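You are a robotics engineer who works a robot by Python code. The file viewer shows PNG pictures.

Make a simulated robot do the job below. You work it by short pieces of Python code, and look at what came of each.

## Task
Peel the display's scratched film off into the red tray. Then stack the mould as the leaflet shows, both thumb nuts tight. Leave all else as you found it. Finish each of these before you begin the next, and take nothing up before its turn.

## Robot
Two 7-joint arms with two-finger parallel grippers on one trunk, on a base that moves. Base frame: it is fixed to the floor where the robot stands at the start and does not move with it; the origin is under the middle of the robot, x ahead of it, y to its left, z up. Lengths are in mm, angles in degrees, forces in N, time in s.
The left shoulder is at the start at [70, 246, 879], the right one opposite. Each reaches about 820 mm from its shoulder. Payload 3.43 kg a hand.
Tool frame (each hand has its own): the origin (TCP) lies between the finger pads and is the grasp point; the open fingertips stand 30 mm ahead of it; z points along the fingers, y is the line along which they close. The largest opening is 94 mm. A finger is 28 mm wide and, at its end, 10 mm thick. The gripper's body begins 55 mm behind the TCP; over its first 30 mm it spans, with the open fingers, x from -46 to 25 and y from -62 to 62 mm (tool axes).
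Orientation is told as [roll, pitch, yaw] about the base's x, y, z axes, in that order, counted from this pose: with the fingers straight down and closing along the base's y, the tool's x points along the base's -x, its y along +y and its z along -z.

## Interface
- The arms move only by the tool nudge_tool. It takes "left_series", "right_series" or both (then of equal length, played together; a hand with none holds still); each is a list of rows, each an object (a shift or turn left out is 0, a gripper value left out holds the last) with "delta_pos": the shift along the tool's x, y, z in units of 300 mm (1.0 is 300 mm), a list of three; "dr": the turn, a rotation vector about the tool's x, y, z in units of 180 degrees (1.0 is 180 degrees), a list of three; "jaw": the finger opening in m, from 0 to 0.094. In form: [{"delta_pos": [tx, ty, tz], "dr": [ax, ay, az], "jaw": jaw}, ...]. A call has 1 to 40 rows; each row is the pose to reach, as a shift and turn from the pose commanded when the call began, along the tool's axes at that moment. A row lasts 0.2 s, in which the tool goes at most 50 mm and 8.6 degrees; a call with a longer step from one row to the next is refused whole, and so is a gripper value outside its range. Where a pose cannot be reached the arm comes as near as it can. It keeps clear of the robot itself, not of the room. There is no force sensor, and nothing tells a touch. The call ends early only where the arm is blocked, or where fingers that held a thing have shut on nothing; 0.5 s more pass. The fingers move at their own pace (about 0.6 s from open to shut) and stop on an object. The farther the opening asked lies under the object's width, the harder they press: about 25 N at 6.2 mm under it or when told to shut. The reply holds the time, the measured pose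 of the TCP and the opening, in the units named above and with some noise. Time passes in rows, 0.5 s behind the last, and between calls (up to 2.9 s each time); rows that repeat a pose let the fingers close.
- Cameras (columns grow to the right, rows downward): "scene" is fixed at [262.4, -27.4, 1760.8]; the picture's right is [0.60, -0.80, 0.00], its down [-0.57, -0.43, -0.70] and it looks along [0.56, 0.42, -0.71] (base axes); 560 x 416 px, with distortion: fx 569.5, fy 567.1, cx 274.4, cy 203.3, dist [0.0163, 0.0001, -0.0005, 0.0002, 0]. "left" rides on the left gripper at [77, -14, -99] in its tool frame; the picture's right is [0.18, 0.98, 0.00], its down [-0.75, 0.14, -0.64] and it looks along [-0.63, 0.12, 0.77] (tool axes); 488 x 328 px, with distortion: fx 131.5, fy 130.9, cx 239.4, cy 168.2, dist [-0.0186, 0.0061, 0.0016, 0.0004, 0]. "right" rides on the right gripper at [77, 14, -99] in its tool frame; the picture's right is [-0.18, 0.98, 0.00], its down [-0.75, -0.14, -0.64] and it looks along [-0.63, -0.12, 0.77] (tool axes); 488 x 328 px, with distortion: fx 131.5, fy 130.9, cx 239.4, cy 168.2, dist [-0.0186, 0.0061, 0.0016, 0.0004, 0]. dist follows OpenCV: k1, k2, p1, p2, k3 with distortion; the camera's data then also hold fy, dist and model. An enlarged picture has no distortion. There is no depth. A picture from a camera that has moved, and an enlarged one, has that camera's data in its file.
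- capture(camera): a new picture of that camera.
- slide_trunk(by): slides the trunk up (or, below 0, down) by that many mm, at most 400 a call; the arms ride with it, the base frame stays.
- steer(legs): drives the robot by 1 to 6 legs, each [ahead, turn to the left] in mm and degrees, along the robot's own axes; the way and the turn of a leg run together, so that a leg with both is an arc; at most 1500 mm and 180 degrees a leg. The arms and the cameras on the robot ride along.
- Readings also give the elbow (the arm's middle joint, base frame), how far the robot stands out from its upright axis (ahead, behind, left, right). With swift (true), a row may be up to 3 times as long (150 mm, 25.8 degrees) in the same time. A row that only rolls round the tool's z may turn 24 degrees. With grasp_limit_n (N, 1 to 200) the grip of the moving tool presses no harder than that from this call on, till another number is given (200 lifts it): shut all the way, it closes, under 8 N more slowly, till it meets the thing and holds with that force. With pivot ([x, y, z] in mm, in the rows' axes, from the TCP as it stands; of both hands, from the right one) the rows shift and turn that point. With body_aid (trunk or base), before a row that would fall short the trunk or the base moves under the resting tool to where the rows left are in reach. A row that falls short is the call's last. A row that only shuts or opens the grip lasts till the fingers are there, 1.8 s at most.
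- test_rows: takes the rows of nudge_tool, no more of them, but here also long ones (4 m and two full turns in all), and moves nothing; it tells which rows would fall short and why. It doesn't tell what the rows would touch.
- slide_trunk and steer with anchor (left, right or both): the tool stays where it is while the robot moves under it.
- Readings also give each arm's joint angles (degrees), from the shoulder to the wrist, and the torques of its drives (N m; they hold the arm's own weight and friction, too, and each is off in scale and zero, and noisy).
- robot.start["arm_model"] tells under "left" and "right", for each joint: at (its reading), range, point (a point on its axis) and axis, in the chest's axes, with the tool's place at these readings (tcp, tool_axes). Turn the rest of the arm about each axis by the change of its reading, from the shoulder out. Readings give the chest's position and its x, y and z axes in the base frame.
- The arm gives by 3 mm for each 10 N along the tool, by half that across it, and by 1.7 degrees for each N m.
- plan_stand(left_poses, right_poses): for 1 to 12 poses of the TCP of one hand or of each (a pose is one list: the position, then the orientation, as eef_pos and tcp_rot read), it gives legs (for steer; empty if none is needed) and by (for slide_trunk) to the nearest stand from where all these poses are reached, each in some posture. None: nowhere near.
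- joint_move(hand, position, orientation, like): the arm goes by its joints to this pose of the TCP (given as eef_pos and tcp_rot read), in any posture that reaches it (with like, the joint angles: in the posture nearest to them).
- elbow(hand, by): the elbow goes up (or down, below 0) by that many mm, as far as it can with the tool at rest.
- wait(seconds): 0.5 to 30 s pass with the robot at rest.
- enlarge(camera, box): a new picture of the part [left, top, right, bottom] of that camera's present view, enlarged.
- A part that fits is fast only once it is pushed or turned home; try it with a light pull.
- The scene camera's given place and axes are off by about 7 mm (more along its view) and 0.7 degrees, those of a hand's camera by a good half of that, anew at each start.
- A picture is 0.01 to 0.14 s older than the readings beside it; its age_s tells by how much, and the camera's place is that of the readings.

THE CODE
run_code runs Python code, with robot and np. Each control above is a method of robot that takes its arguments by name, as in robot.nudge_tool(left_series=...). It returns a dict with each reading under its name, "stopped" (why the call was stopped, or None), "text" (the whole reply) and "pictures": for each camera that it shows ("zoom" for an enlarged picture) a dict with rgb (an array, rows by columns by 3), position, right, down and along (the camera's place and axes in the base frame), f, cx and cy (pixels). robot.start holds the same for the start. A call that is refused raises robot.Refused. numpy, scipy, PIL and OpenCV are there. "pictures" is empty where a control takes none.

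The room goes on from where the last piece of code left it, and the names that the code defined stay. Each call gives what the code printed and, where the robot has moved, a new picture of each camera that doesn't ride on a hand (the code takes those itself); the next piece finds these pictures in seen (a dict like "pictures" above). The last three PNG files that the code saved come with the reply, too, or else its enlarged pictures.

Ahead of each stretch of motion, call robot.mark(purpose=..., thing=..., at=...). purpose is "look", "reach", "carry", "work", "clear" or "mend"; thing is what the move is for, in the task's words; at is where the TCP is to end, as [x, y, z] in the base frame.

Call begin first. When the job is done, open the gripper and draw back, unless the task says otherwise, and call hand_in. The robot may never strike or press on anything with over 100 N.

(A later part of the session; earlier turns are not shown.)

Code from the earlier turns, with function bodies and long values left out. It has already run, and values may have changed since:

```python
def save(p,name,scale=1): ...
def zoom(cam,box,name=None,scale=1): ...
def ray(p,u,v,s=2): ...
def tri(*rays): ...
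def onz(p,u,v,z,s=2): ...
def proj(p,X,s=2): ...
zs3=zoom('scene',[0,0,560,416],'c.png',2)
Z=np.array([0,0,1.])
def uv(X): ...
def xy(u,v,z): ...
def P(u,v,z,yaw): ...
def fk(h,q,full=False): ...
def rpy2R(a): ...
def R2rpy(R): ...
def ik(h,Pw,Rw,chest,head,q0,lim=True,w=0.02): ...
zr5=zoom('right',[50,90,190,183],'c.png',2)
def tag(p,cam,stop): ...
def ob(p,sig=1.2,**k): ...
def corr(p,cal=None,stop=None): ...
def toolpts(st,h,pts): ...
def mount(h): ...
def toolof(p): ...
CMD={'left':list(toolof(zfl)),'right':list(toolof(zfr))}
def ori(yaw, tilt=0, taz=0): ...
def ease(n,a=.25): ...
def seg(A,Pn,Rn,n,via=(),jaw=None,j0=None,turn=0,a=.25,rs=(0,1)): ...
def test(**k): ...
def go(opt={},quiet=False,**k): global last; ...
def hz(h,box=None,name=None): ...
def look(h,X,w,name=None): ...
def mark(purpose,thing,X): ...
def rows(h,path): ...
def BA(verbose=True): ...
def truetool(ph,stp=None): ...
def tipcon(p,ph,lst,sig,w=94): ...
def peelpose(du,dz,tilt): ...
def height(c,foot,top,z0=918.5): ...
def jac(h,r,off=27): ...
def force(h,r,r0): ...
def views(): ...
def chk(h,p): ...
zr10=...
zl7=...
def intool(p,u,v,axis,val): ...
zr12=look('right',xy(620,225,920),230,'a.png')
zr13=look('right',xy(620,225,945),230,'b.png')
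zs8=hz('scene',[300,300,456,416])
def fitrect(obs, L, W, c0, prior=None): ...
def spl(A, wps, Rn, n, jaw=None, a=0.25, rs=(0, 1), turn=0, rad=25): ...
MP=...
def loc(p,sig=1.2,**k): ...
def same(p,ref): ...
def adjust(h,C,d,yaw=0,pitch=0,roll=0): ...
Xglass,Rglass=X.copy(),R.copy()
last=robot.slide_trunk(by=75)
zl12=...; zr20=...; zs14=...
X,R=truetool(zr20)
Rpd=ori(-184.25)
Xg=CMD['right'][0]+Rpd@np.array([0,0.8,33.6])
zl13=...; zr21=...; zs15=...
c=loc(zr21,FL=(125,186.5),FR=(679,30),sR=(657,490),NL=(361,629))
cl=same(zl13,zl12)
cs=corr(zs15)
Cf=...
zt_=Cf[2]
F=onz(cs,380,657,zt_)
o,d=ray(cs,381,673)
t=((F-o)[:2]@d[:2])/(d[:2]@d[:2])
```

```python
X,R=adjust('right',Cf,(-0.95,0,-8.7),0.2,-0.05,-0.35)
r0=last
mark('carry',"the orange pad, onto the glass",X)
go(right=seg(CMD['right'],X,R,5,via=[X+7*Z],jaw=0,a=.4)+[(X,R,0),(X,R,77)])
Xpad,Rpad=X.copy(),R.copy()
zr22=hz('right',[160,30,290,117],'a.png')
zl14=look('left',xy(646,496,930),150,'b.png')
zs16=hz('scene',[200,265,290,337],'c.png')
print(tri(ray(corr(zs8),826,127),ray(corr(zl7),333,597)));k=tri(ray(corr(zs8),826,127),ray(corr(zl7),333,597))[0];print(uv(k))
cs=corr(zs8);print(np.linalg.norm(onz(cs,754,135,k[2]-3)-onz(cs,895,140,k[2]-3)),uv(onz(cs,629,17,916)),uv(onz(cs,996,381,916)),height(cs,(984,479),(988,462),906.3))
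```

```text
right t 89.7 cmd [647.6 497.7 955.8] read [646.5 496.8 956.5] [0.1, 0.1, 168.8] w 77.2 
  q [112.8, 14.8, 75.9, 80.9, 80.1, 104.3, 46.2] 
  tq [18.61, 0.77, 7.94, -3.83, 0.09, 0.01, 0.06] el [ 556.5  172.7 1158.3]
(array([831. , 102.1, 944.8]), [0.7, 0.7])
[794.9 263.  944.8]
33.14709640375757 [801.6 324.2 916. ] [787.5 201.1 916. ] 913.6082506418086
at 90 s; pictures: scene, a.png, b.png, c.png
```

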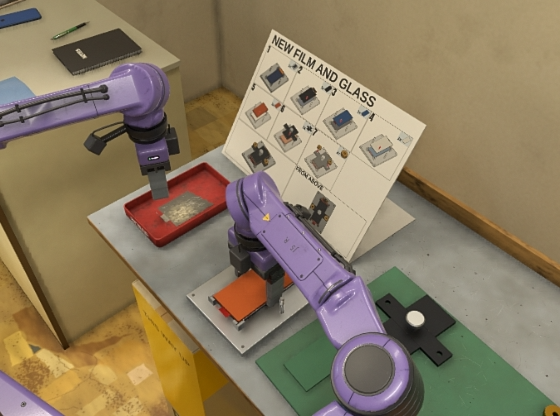

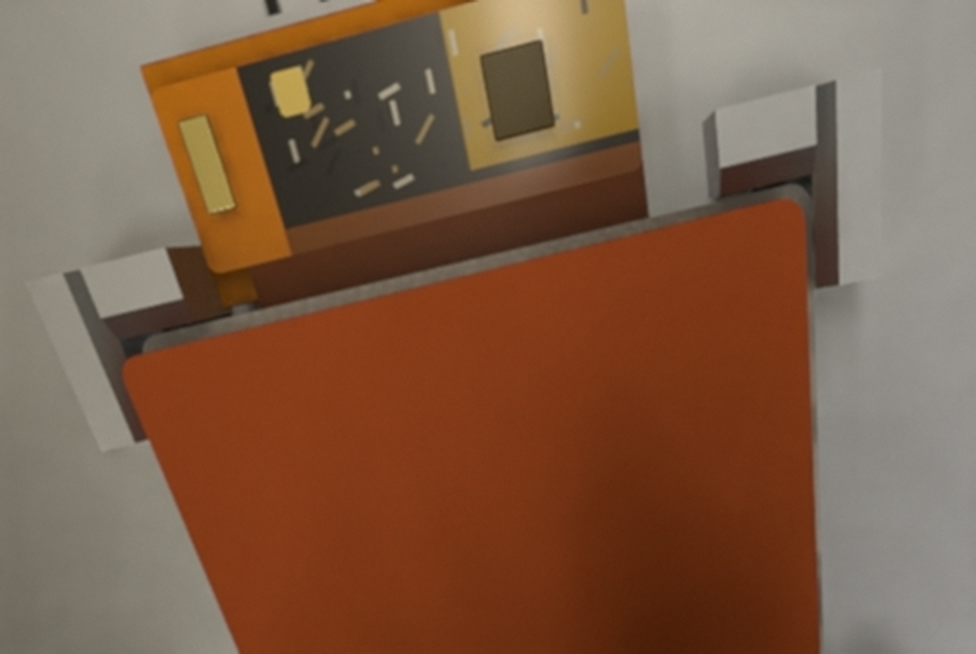

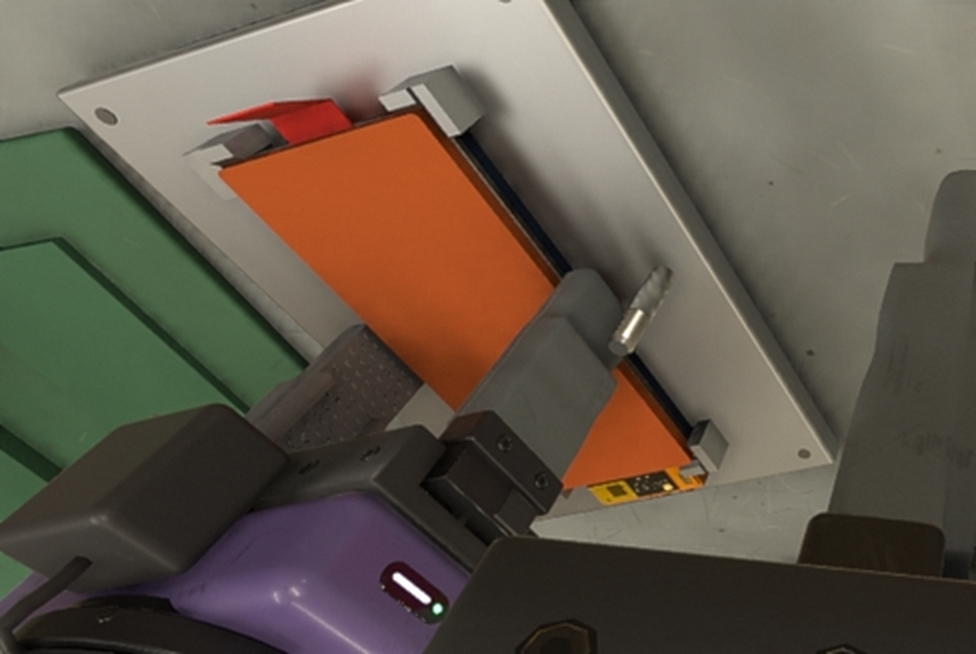

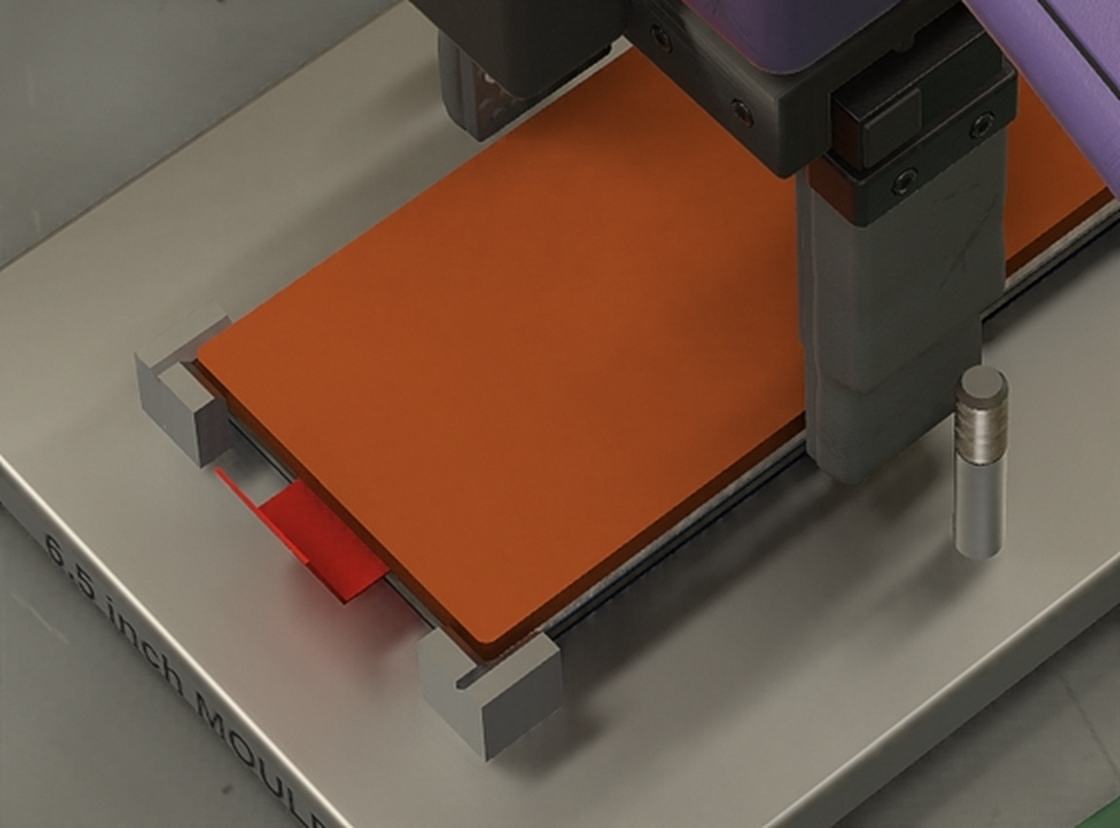

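```python
X0=CMD['right'][0];Xp=xy(795.3,264,995);Rpl=ori(-186.5)
p=spl(CMD['right'],[X0+62*Z,np.r_[Xp[:2],1018],Xp],Rpl,14,a=.35,rad=[26,40],rs=(.15,.95))
p=[(a,b,77 if i<6 else 50) for i,(a,b,c) in enumerate(p)];chk('right',p)
r=test(right=p)
if 'fall short' not in r['text']:
    mark('reach',"the pressure plate's knob",Xp-38*Z)
    go(right=p)
    zr23=hz('right',[100,10,400,212],'a.png')
    zs17=hz('scene',[195,240,325,337],'b.png')
    zl15=look('left',xy(646,496,930),150,'c.png')
```

```text
right max step 37.9 0.9
every row is in reach
right t 92.9 cmd [795.3 264.  995. ] read [794.3 263.7 996.9] [0.0, -0.1, 162.4] w 49.5 
  q [120.6, 39.0, 63.4, 72.1, 77.6, 111.8, 14.4] 
  tq [18.36, -2.23, 8.03, -3.55, 0.12, -0.14, 0.11] el [ 536.8   46.4 1162.7]
at 93 s; pictures: scene, a.png, b.png, c.png
```

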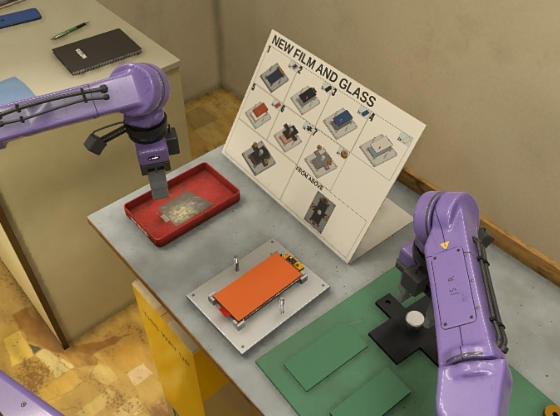

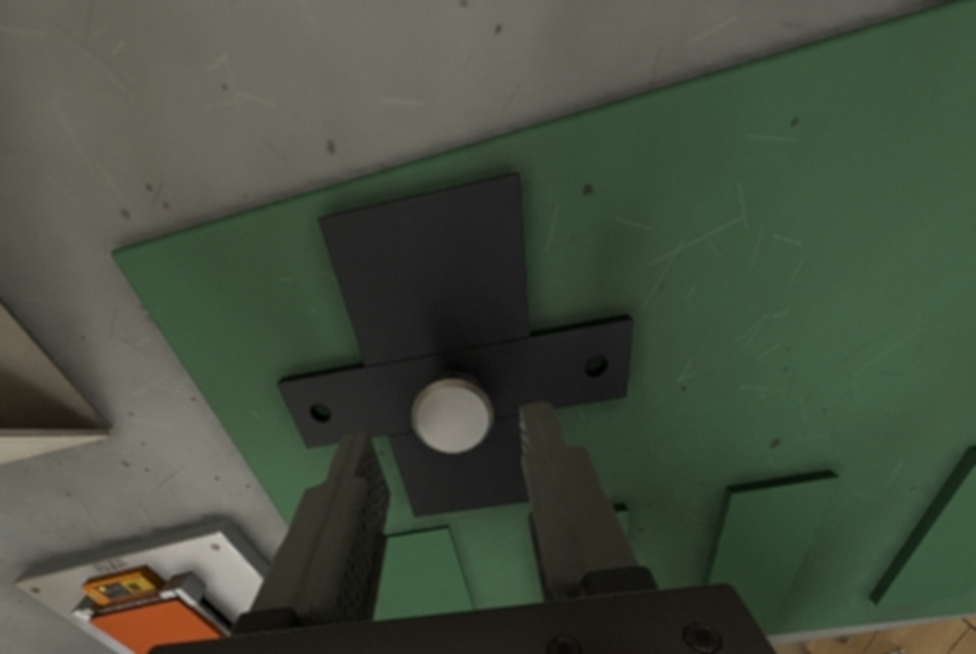

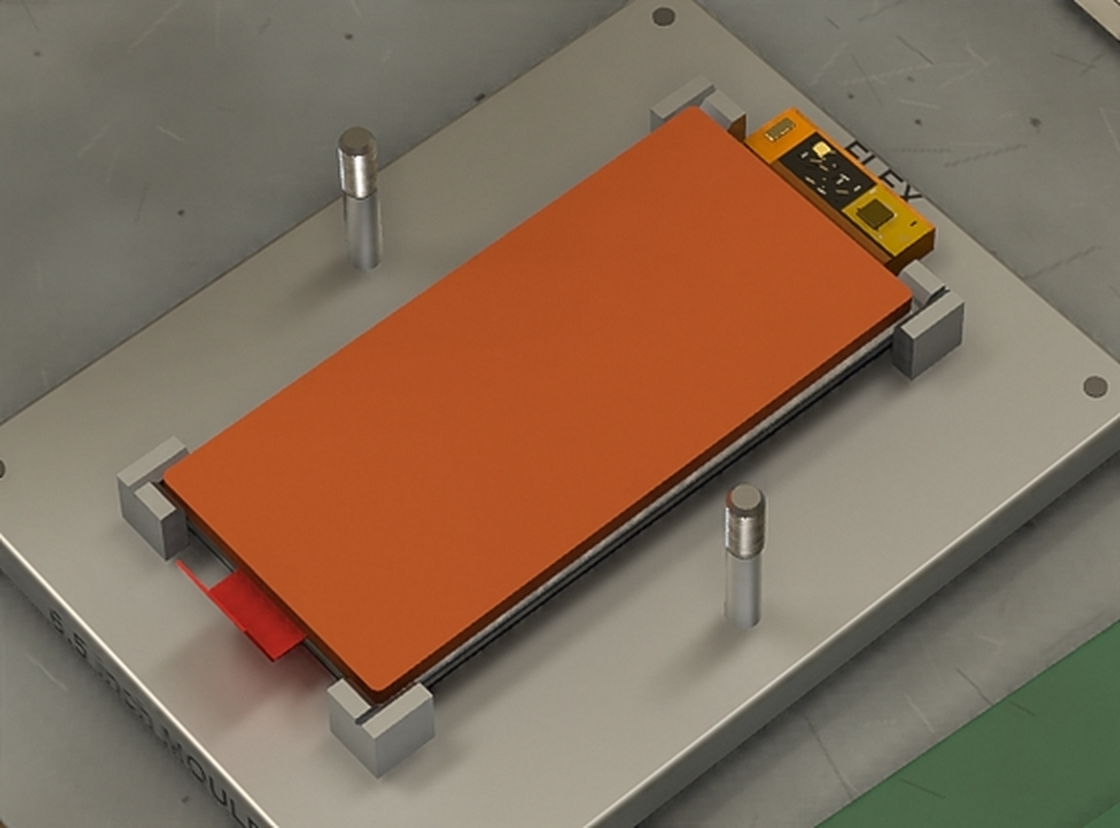

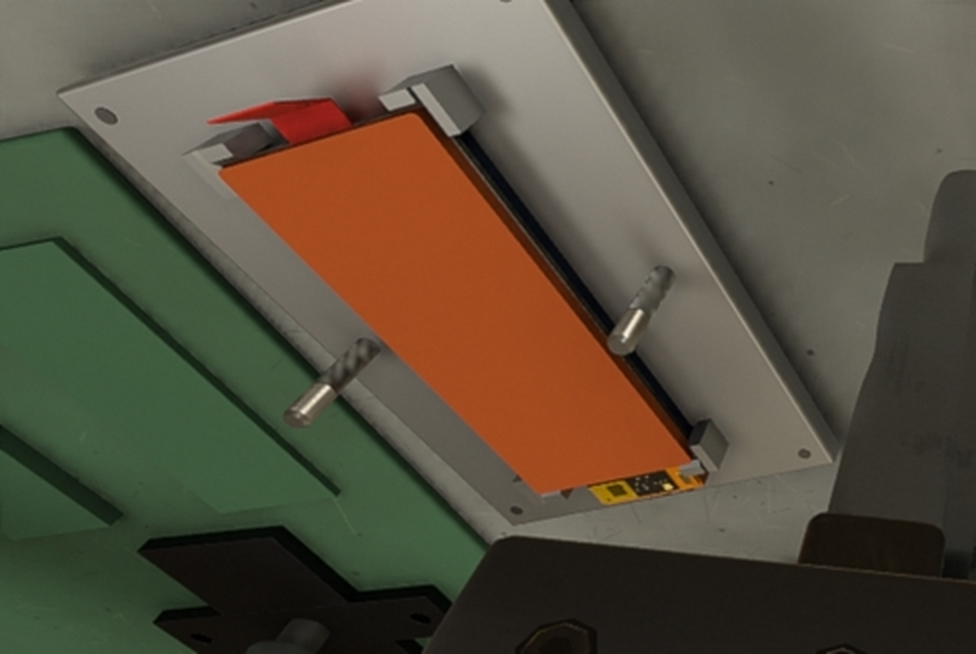

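```python
cl=same(zl15,zl12);cs=corr(zs17)
fitrect([(cs,(-1,1),(161,472),3),(cs,(-1,-1),(377,692),3),(cs,(1,1),(694,103),3),(cs,(1,-1),(913,296),3),(cl,(-1,-1),(217,171),2),(cl,(1,-1),(535,495),2),(cl,(1,1),(692,462),2),(cl,(-1,1),(412,111),2)],149,71,[646,496,935,0,0,0])
zr24=hz('right',[175,85,305,172]);im=np.clip((zr24['rgb']/255.)**.55*255,0,255).astype('uint8');save({'rgb':im},'a.png',2)
zl16=look('left',xy(794,263,930),60,'b.png')
hz('scene',[200,285,260,335],'c.png')
c=corr(zr23);X,R=truetool(zr23)
for n,a,b in[('h1',(320,412),(629,17)),('h2',(596,366),(996,381)),('k',(451,419),(826,127)),('NL',(414,516),(493,236)),('FR',(519,174),(1112,153))]:
    t=tri(ray(c,*a),ray(corr(zs8),*b));print(n,uv(t[0]),t[1],R.T@(t[0]-X))
print(uv(X),R2rpy(R))
```

```text
fit [645.85 495.97 933.92   0.22   0.04   0.51] sd [0.24 0.27 0.34 0.18 0.26 0.53] res [-0.9  0.4 -0.1  0.8 -0.4 -0.2  0.7 -0.2 -1.2  0.1  0.9 -0.6 -0.2  0.6  1.1  0.8]
h1 [801.7 323.4 915.4] [0.9, 0.9] [  1.08 -62.2   80.08]
h2 [787.5 200.2 916.4] [0.8, 0.8] [ 0.41 61.77 79.14]
k [795.  262.  943.4] [1.0, 1.0] [ 1.02 -0.42 52.11]
NL [729.4 304.1 914.8] [1.0, 1.0] [-68.63 -35.23  80.88]
FR [859.  219.3 916.6] [0.7, 0.7] [69.36 35.04 78.73]
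[794.1 261.7 995.5] [  0.03  -0.16 162.45]
at 93 s; pictures: a.png, b.png, c.png
```

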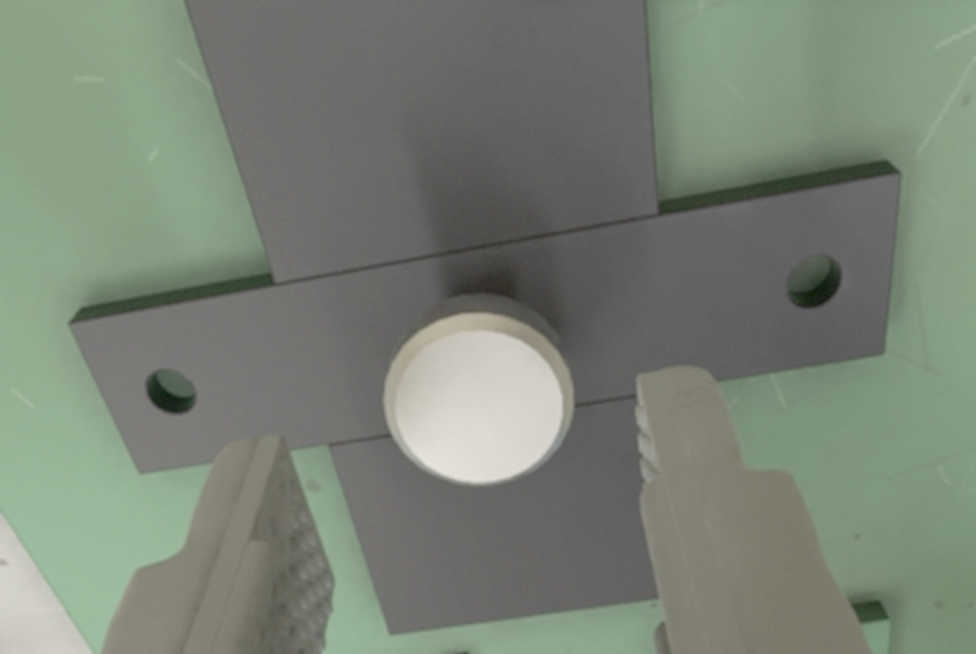

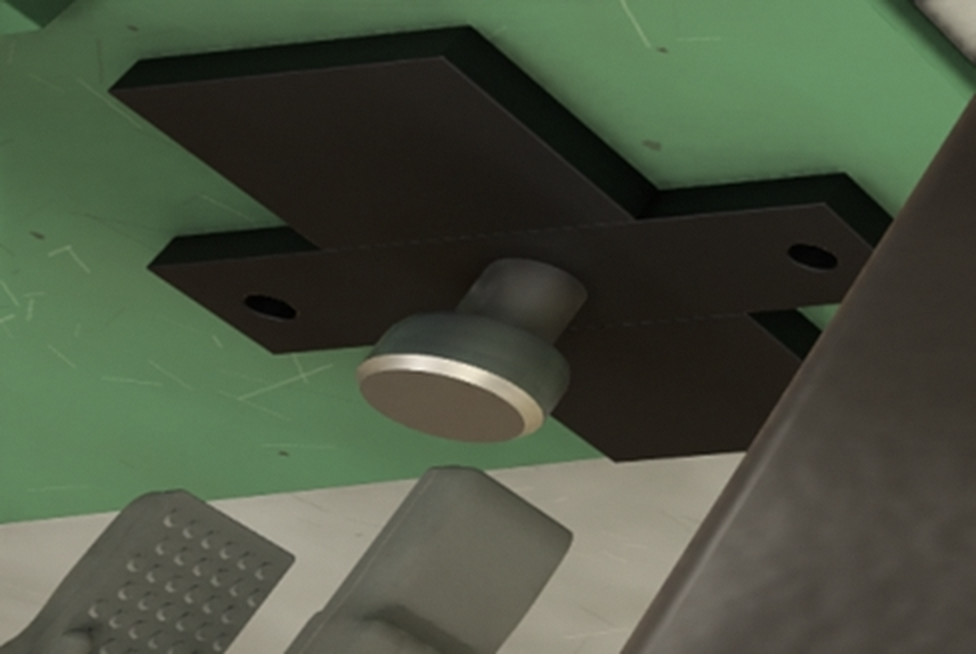

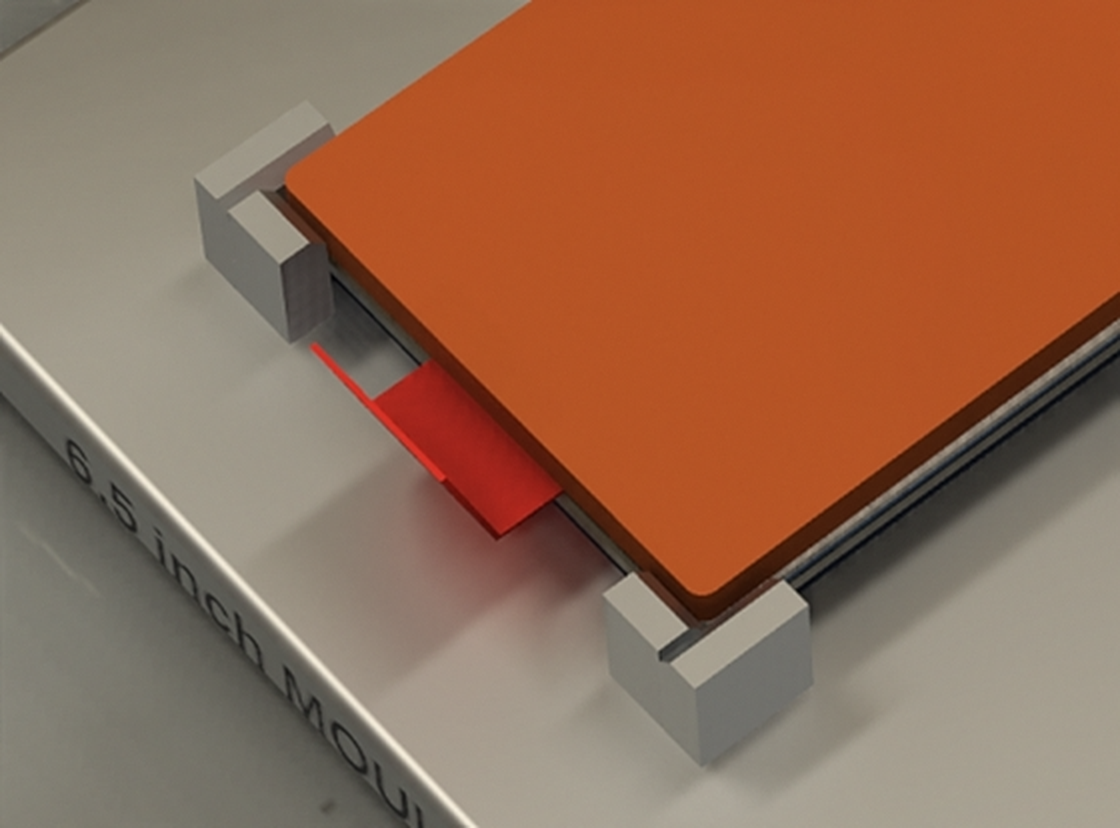

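```python
Xg=CMD['right'][0]+Rpl@np.array([0.9,-0.3,41])
mark('reach',"the pressure plate's knob",Xg)
go(dict(grasp_limit_n=200),right=seg(CMD['right'],Xg,Rpl,5,jaw=44,a=.4)+[(Xg,Rpl,44),(Xg,Rpl,0)])
if 27<last['right_gripper_width']<35:
    Xh=xy(647.8,497.2,Xg[2]+55);Rh=ori(-179.8)
    X0=CMD['right'][0]
    p=spl(CMD['right'],[X0+72*Z,Xh+18*Z,Xh],Rh,19,jaw=0,a=.4,rad=[36,20],rs=(.15,.9));chk('right',p)
    r=test(right=p)
    if 'fall short' not in r['text']:
        mark('carry',"the pressure plate, onto the studs",Xh-28*Z)
        go(right=p)
        zr25=hz('right',[100,0,400,202],'a.png')
        zl17=look('left',xy(646,496,930),150,'b.png')
        zs18=hz('scene',[195,230,325,327],'c.png')
```

```text
right t 94.8 cmd [796.2 264.2 954. ] read [795.1 263.  954.5] [0.1, -0.1, 162.4] w 31.5 
  q [116.7, 40.7, 63.8, 75.0, 77.5, 106.5, 18.3] 
  tq [18.24, -1.96, 7.97, -3.69, 0.11, -0.1, 0.06] el [ 540.8   44.  1150.2]
right max step 30.5 0.8
every row is in reach
right t 99.8 cmd [ 647.8  497.2 1009. ] read [ 647.6  496.9 1012.1] [0.2, 0.0, 168.7] w 31.5 
  q [118.7, 13.3, 76.0, 76.6, 83.0, 110.2, 40.7] 
  tq [19.84, 2.77, 8.58, -4.79, 0.16, 0.06, 0.15] el [ 540.5  177.8 1183.6]
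at 100 s; pictures: scene, a.png, b.png, c.png
```

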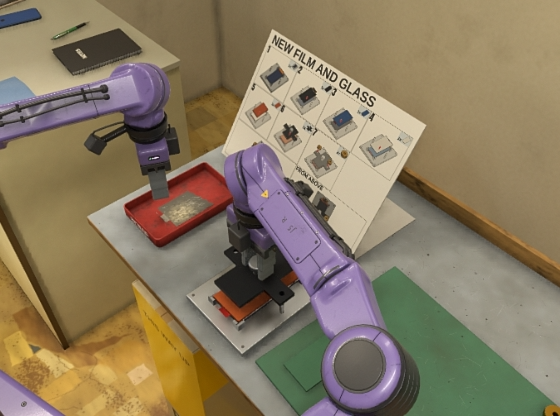

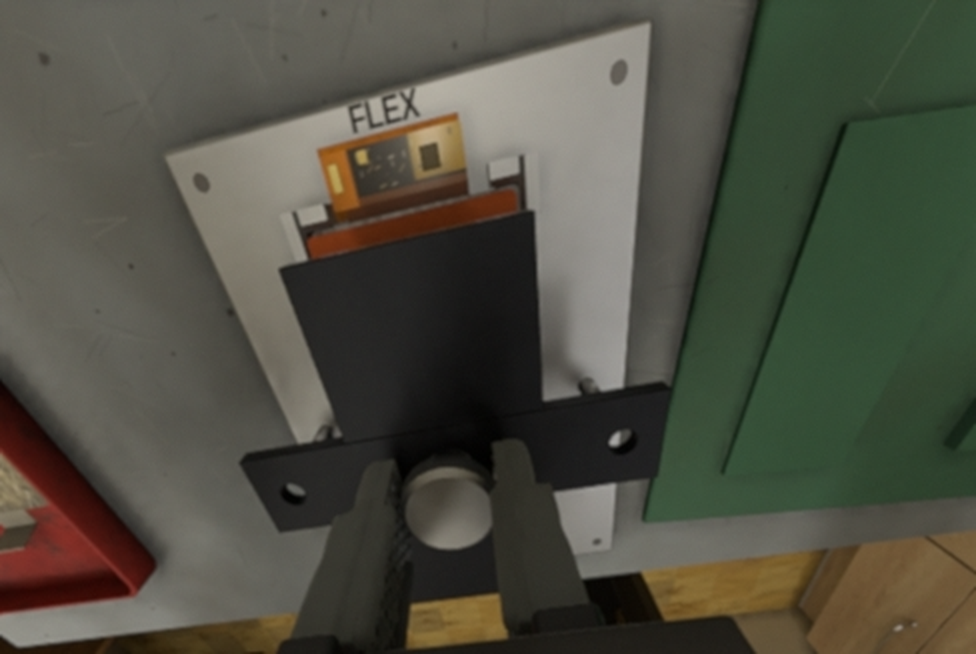

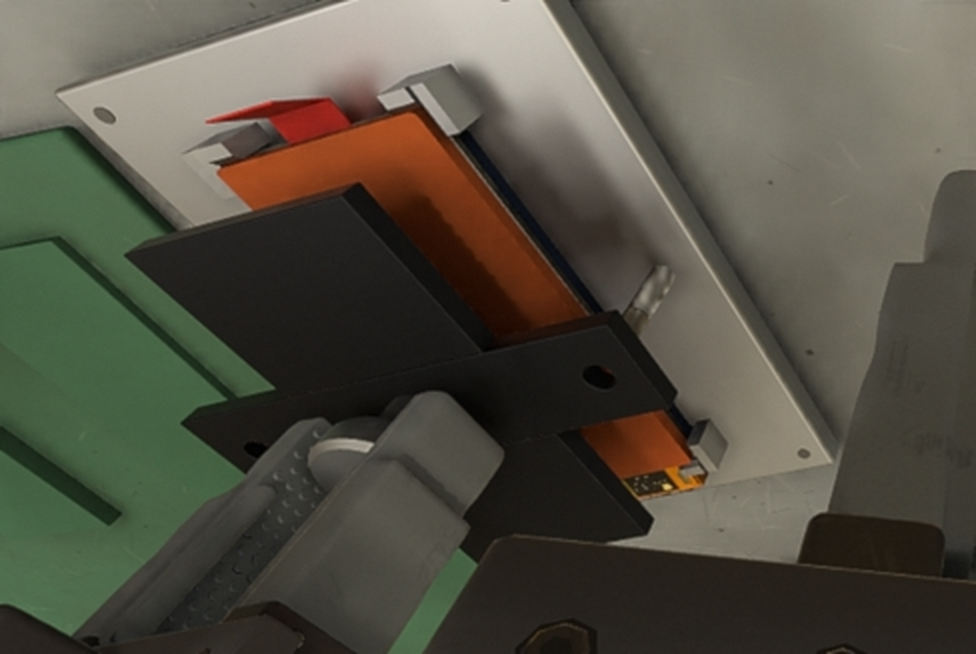

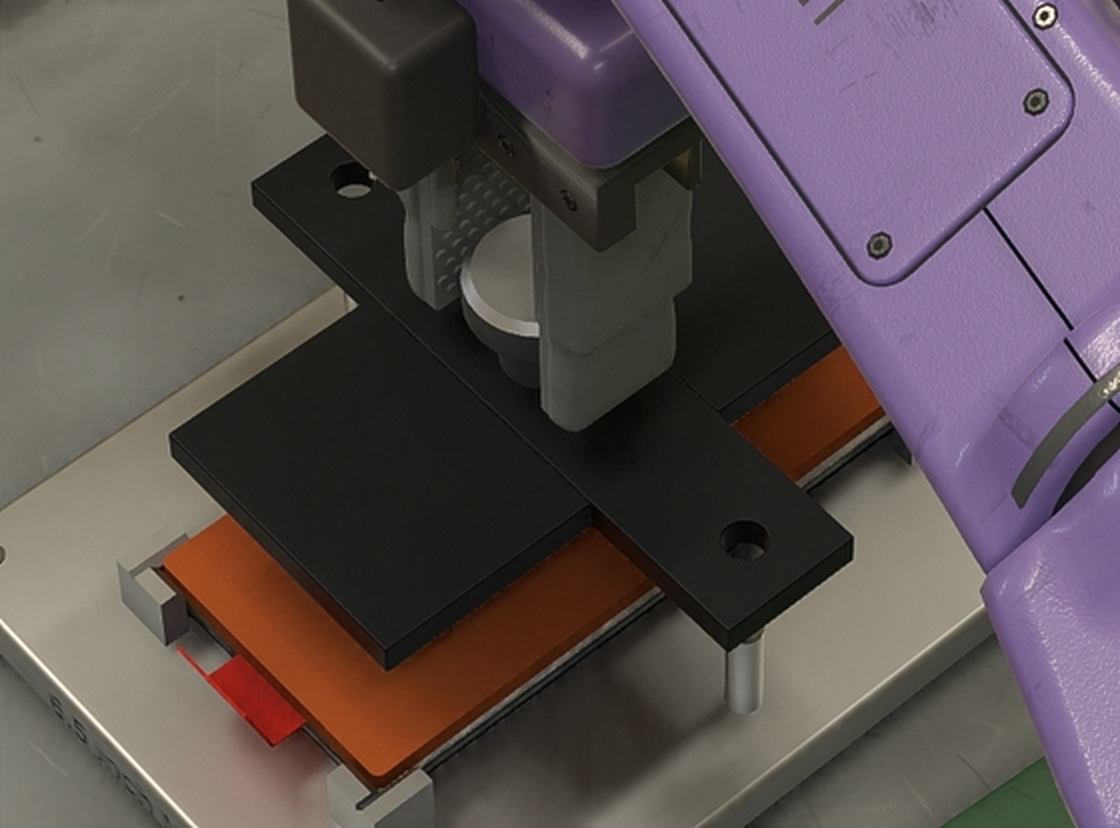

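```python
c=loc(zr25,FL=(201.5,183),FR=(619,72),NR=(597,542))
cl=loc(zl17,NR=(105,115.5),FL=(803.5,454));cl=same(zl17,zl12);cl['cx']-=0.4;cs=corr(zs18)
for n,rs in[('hL',[ray(c,293,493.5),ray(cl,599.5,377),ray(cs,353,179.5)]),('hR',[ray(c,622,441),ray(cs,744.5,540)]),('NL',[ray(cl,341,194),ray(cs,169,436)]),('NR',[ray(cl,125,255),ray(cs,386,653)])]:
    t=tri(*rs);print(n,uv(t[0]),t[1])
k=62/35.2
Cf,Rf=fitrect([(c,(0,k),(293,493.5),1.2),(c,(0,-k),(622,441),1.2),(cl,(0,k),(599.5,377),1.2),(cs,(0,k),(353,179.5),1.5),(cs,(0,-k),(744.5,540),1.5),(cl,(-1,1),(341,194),2),(cl,(-1,-1),(125,255),2),(cl,(1,1),(645,535),2),(cs,(-1,1),(169,436),2.5),(cs,(-1,-1),(386,653),2.5),(c,(1,1),(280,269),2),(c,(1,-1),(533,211),2)],138.5,70.4,[646,496,972,0,0,0])
print(uv(MP['sL']),uv(MP['sR']))
```

```text
R33 [-0.27  0.13 -0.29 -0.01 -0.07  0.06] res [-0.1 -1.   0.   0.6 -0.2  0.8] tool [ 646.4  495.9 1011.8] [  0.02  -0.05 168.74] cmd [ 647.8  497.2 1009. ] [  0.    0.  168.9]
L33 [-0.47 -0.13  0.23 -0.01 -0.03  0.03] res [ 0.3 -0.1 -0.8  0. ] tool [ 599.5  714.2 1070.9] [  0.16  -0.06 -36.11] cmd [ 600.  715. 1070.] [  0.    0.  -36.3]
hL [647.1 557.7 972.1] [0.3, 0.2, 0.3]
hR [646.8 434.3 971.7] [0.3, 0.3]
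NL [576.7 530.4 972.1] [0.1, 0.1]
NR [576.7 460.9 972.1] [0.1, 0.1]
fit [646.55 495.75 972.2   -0.08  -0.09   0.1 ] sd [0.13 0.14 0.22 0.12 0.28 0.22] res [ 0.1  1.5  1.   1.6 -0.1 -0.7 -0.3  0.2  1.2  1.4  2.2  1.1  0.6  0.6  1.4 -0.9 -0.  -1.4  1.5 -0.4 -1.6  1.3  1.4  0.8]
[646.6 557.6 957.4] [646.9 434.  957.4]
at 100 s; pictures: none, as the robot has not moved
```

```python
X,R=adjust('right',Cf,(0.1,-0.1,-30.0),0.2,0,0)
r0=last
mark('carry',"the pressure plate, onto the pad",X)
go(right=seg(CMD['right'],X,R,9,jaw=0,a=.3,rs=(0,.2)))
print(force('right',last,r0))
zr26=hz('right',[100,0,400,202],'a.png')
zl18=look('left',xy(646,496,930),150,'b.png')
zs19=hz('scene',[195,240,325,337],'c.png')
```

```text
right t 102.2 cmd [647.9 497.1 979. ] read [648.8 496.3 982. ] [0.2, 0.0, 169.2] w 31.5 
  q [115.7, 14.3, 75.6, 79.2, 82.0, 106.6, 43.3] 
  tq [19.84, 2.11, 9.18, -4.48, 0.09, -0.1, 0.07] el [ 554.1  175.9 1173.8]
[-0.11 -1.3  -0.04]
at 102 s; pictures: scene, a.png, b.png, c.png
```

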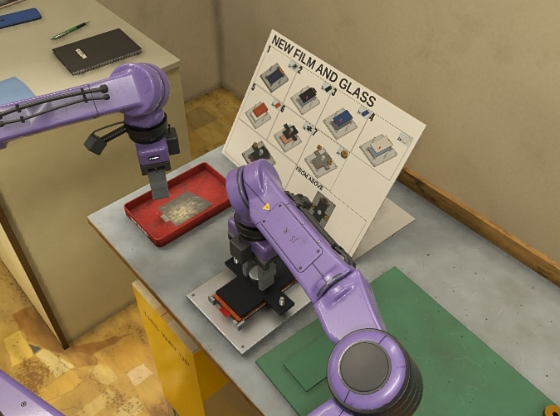

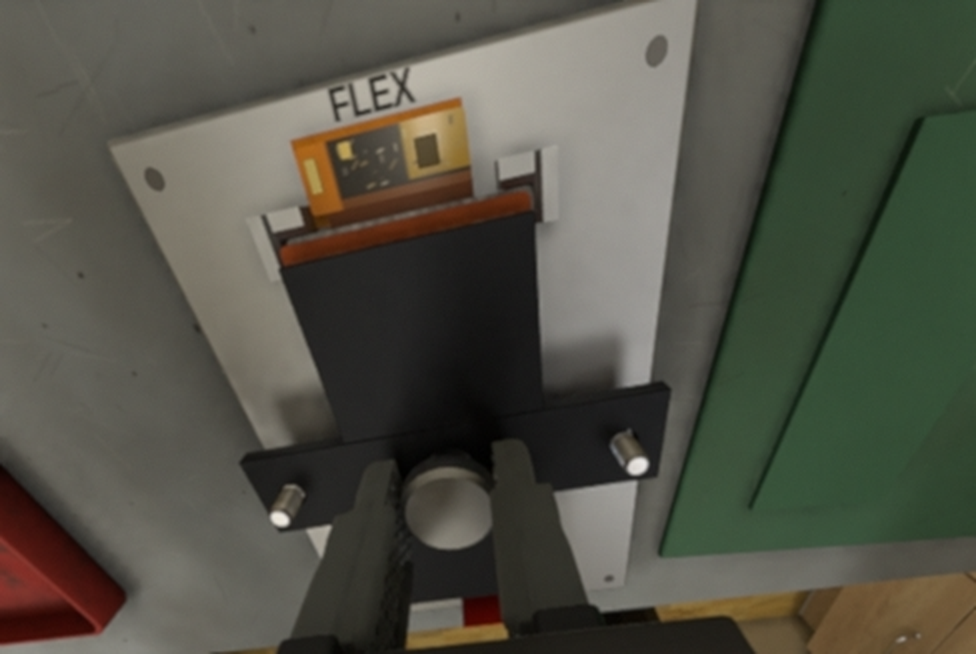

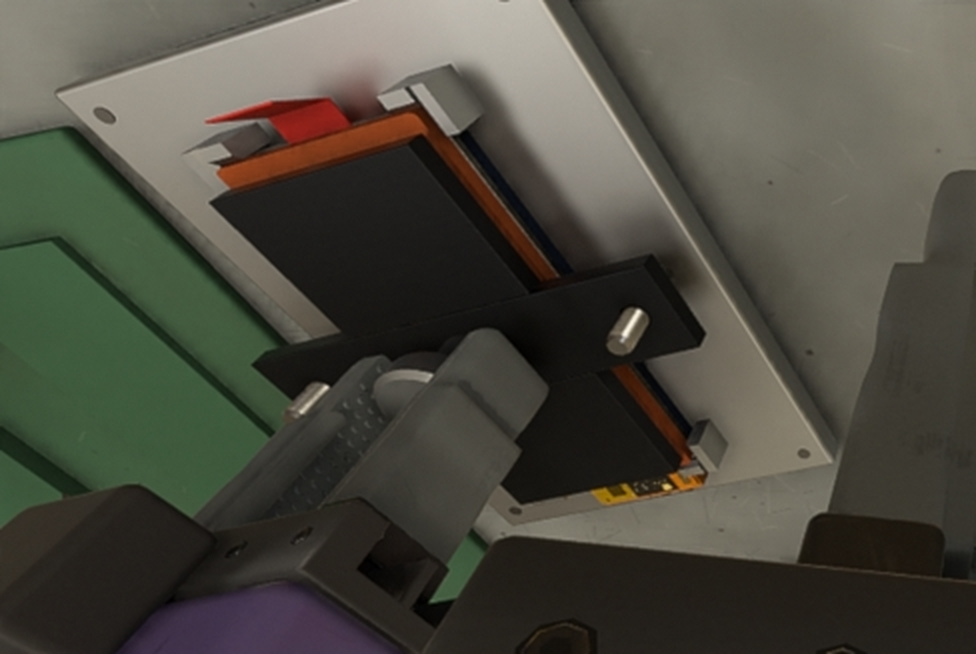

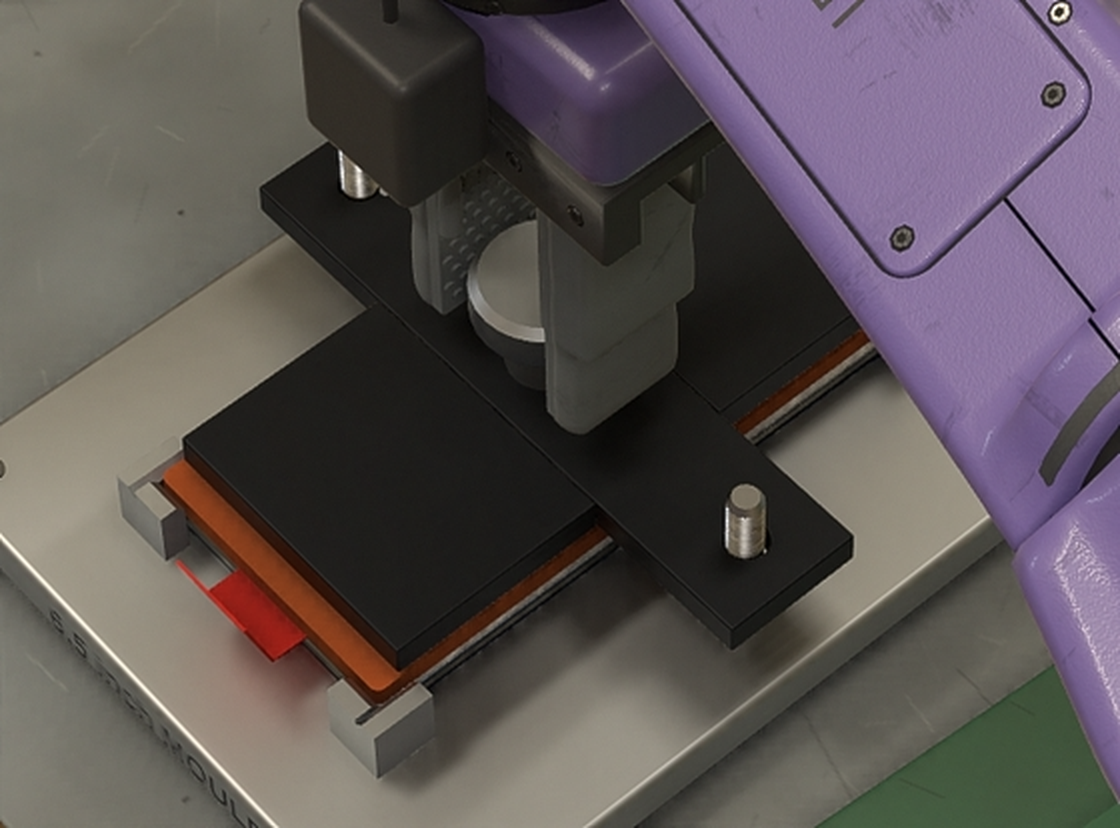

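```python
X=CMD['right'][0]-0.7*Z;R=CMD['right'][1]
mark('clear',"the pressure plate",X+45*Z)
go(right=[(X,R,0),(X,R,48)])
Xp=xy(829.4,25,985);Rn=ori(-75)
p=spl(CMD['right'],[X+45*Z,np.r_[Xp[:2],1015],Xp],Rn,21,a=.3,rad=[22,40],rs=(.06,1),jaw=48);chk('right',p)
pl_=seg(CMD['left'],xy(590,745,1070),ori(-25),21)
r=test(right=p,left=pl_)
if 'fall short' not in r['text']:
    mark('reach',"the first thumb nut",Xp-42*Z)
    go(right=p,left=pl_)
    zr27=hz('right',[150,70,330,191],'a.png')
    zs20=hz('scene',[195,240,325,337],'b.png')
    zl19=look('left',xy(646,496,935),150,'c.png')
```

```text
right t 102.9 cmd [647.9 497.1 978.3] read [647.4 496.2 980.3] [0.1, 0.1, 169.2] w 48.6 
  q [115.6, 14.3, 75.5, 79.1, 82.0, 106.4, 43.4] 
  tq [17.81, 1.11, 7.76, -4.16, 0.15, -0.01, 0.04] el [ 549.6  173.2 1171.3]
right max step 38.4 7.6
every row is in reach
right t 107.7 cmd [829.4  25.  985. ] read [829.3  22.  985.6] [-0.1, 0.3, -86.3] w 48.6 
  q [129.7, 55.1, 45.3, 60.6, 77.1, 112.2, -128.0] 
  tq [16.12, -7.13, 7.22, -3.95, 0.13, 0.01, 0.14] el [ 497.9  -29.7 1154.1]
left t 107.7 cmd [ 590.  745. 1070.] read [ 589.5  744.6 1070. ] [0.2, -0.1, -36.0] w 24.4 
  q [137.0, 39.6, 56.6, 83.3, -17.4, -116.0, 31.9] 
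  tq [17.28, -4.54, 9.2, -4.48, 0.06, -0.14, 0.04] el [ 265.5  825.  1218.7]
at 108 s; pictures: scene, a.png, b.png, c.png
```

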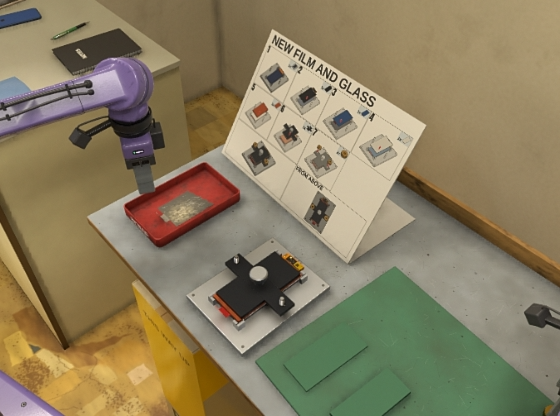

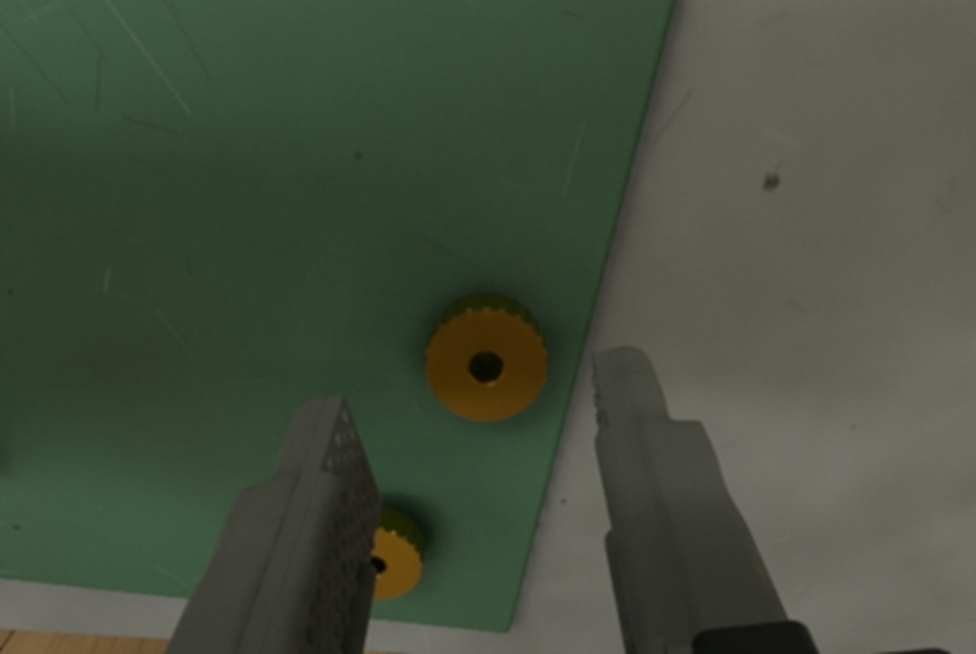

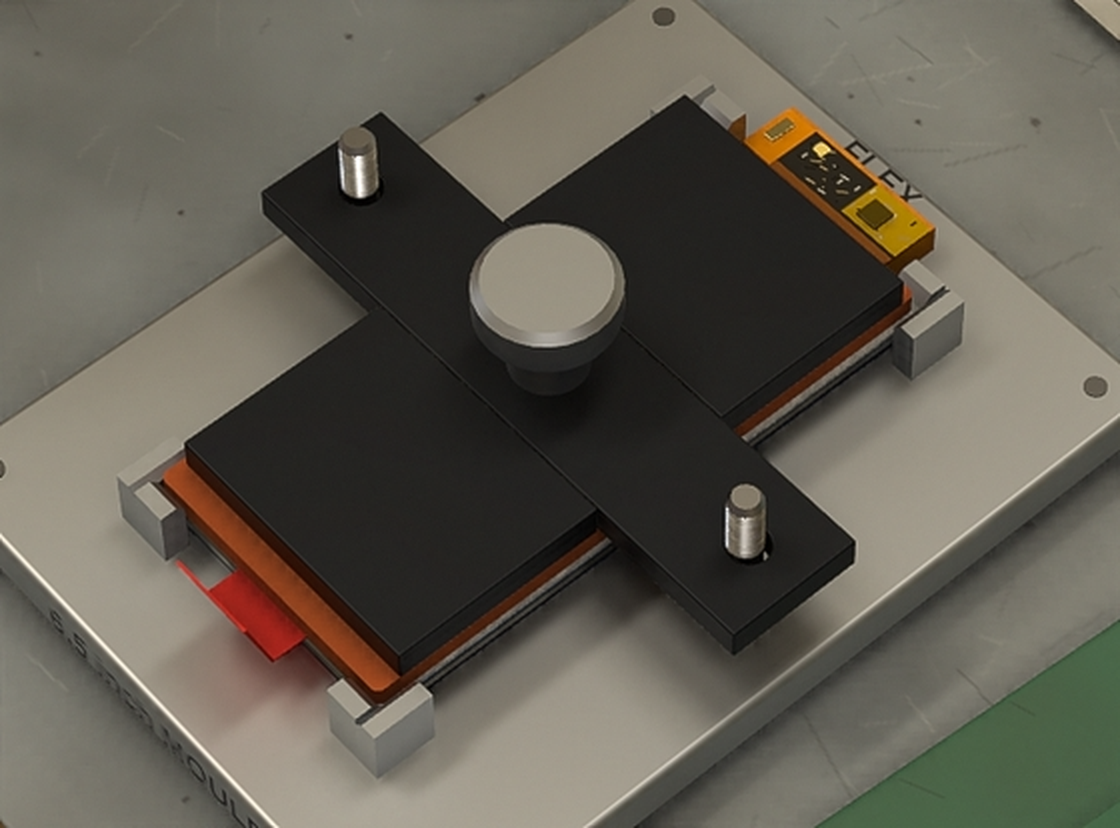

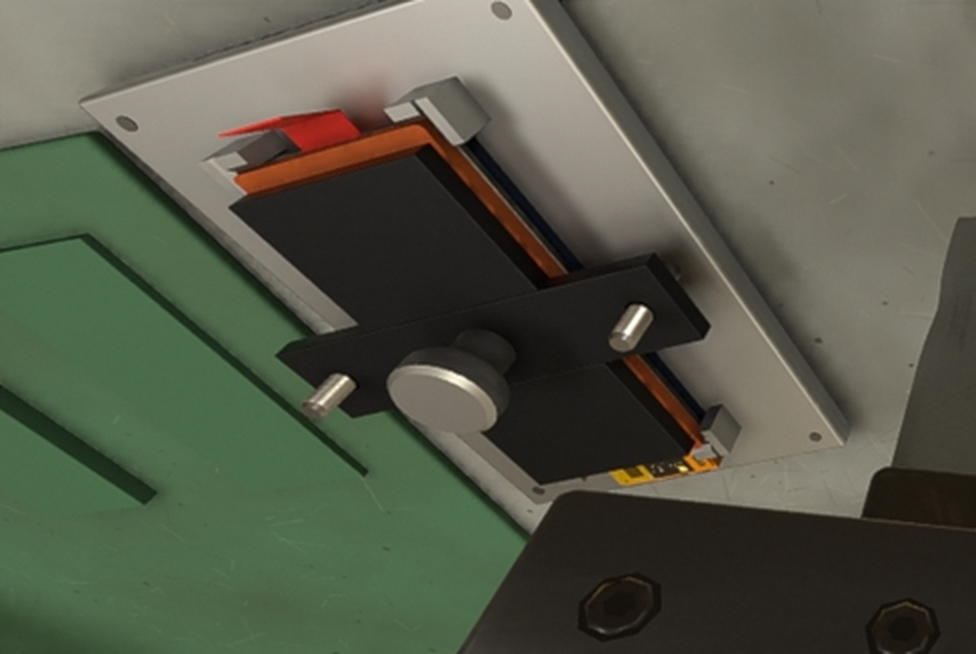

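```python
cl=loc(zl19,NL=(502,10),NR=(127,123.5),FR=(539,491),FL=(815,437),sL=(620,344),sR=(315,411))
c=corr(zr27);X,R=truetool(zr27);print(uv(X),R2rpy(R))
t=tri(ray(c,486,368),ray(corr(zs3),1102,818),ray(corr(zr10),806,539),ray(corr(zr12),820,534),ray(corr(zr13),791,506));print(uv(t[0]),t[1],R.T@(t[0]-X))
t2=tri(ray(c,375,566),ray(corr(zr10),736,630),ray(corr(zr12),740,627),ray(corr(zr13),724,595),ray(corr(zr5),344,532));print(uv(t2[0]),t2[1])
for z in(920,922,924):
    N=onz(c,486,368,z);print(z,R.T@(N-X),np.linalg.norm(onz(c,426,366,z)-onz(c,548,366,z)))
    F=onz(c,486,307,z);o,d=ray(c,486,292);tt=((F-o)[:2]@d[:2])/(d[:2]@d[:2]);print('bottom',(o+tt*d)[2])
zs21=hz('scene',[500,371,560,416],'a.png');zr28=look('right',t[0],50,'b.png');zl20=look('left',t[0],40,'c.png')
```

```text
L36 [-0.34 -0.91 -0.39 -0.01 -0.08  0.12] res [ 0.   0.2  0.9 -0.5 -0.4 -0.   0.1  0.8  0.4 -1.1 -1.4  0.3] tool [ 589.2  743.  1070.2] [  0.11   0.02 -36.07] cmd [ 590.  745. 1070.] [  0.    0.  -36.3]
[828.5  23.1 985.4] [ -0.08   0.15 -86.27]
[828.8  22.7 927. ] [1.5, 1.8, 1.1, 2.2, 0.9] [-0.55  0.26 58.41]
[800.6 -48.8 925.1] [1.4, 0.9, 1.7, 0.6, 0.7]
920 [-4.32  0.93 65.4 ] 30.898867293154872
bottom 910.7969051400897
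922 [-3.33  1.19 63.41] 30.49016234787877
bottom 912.8698143132382
924 [-2.33  1.35 61.41] 29.993332592428008
bottom 914.9427234863867
at 108 s; pictures: a.png, b.png, c.png
```

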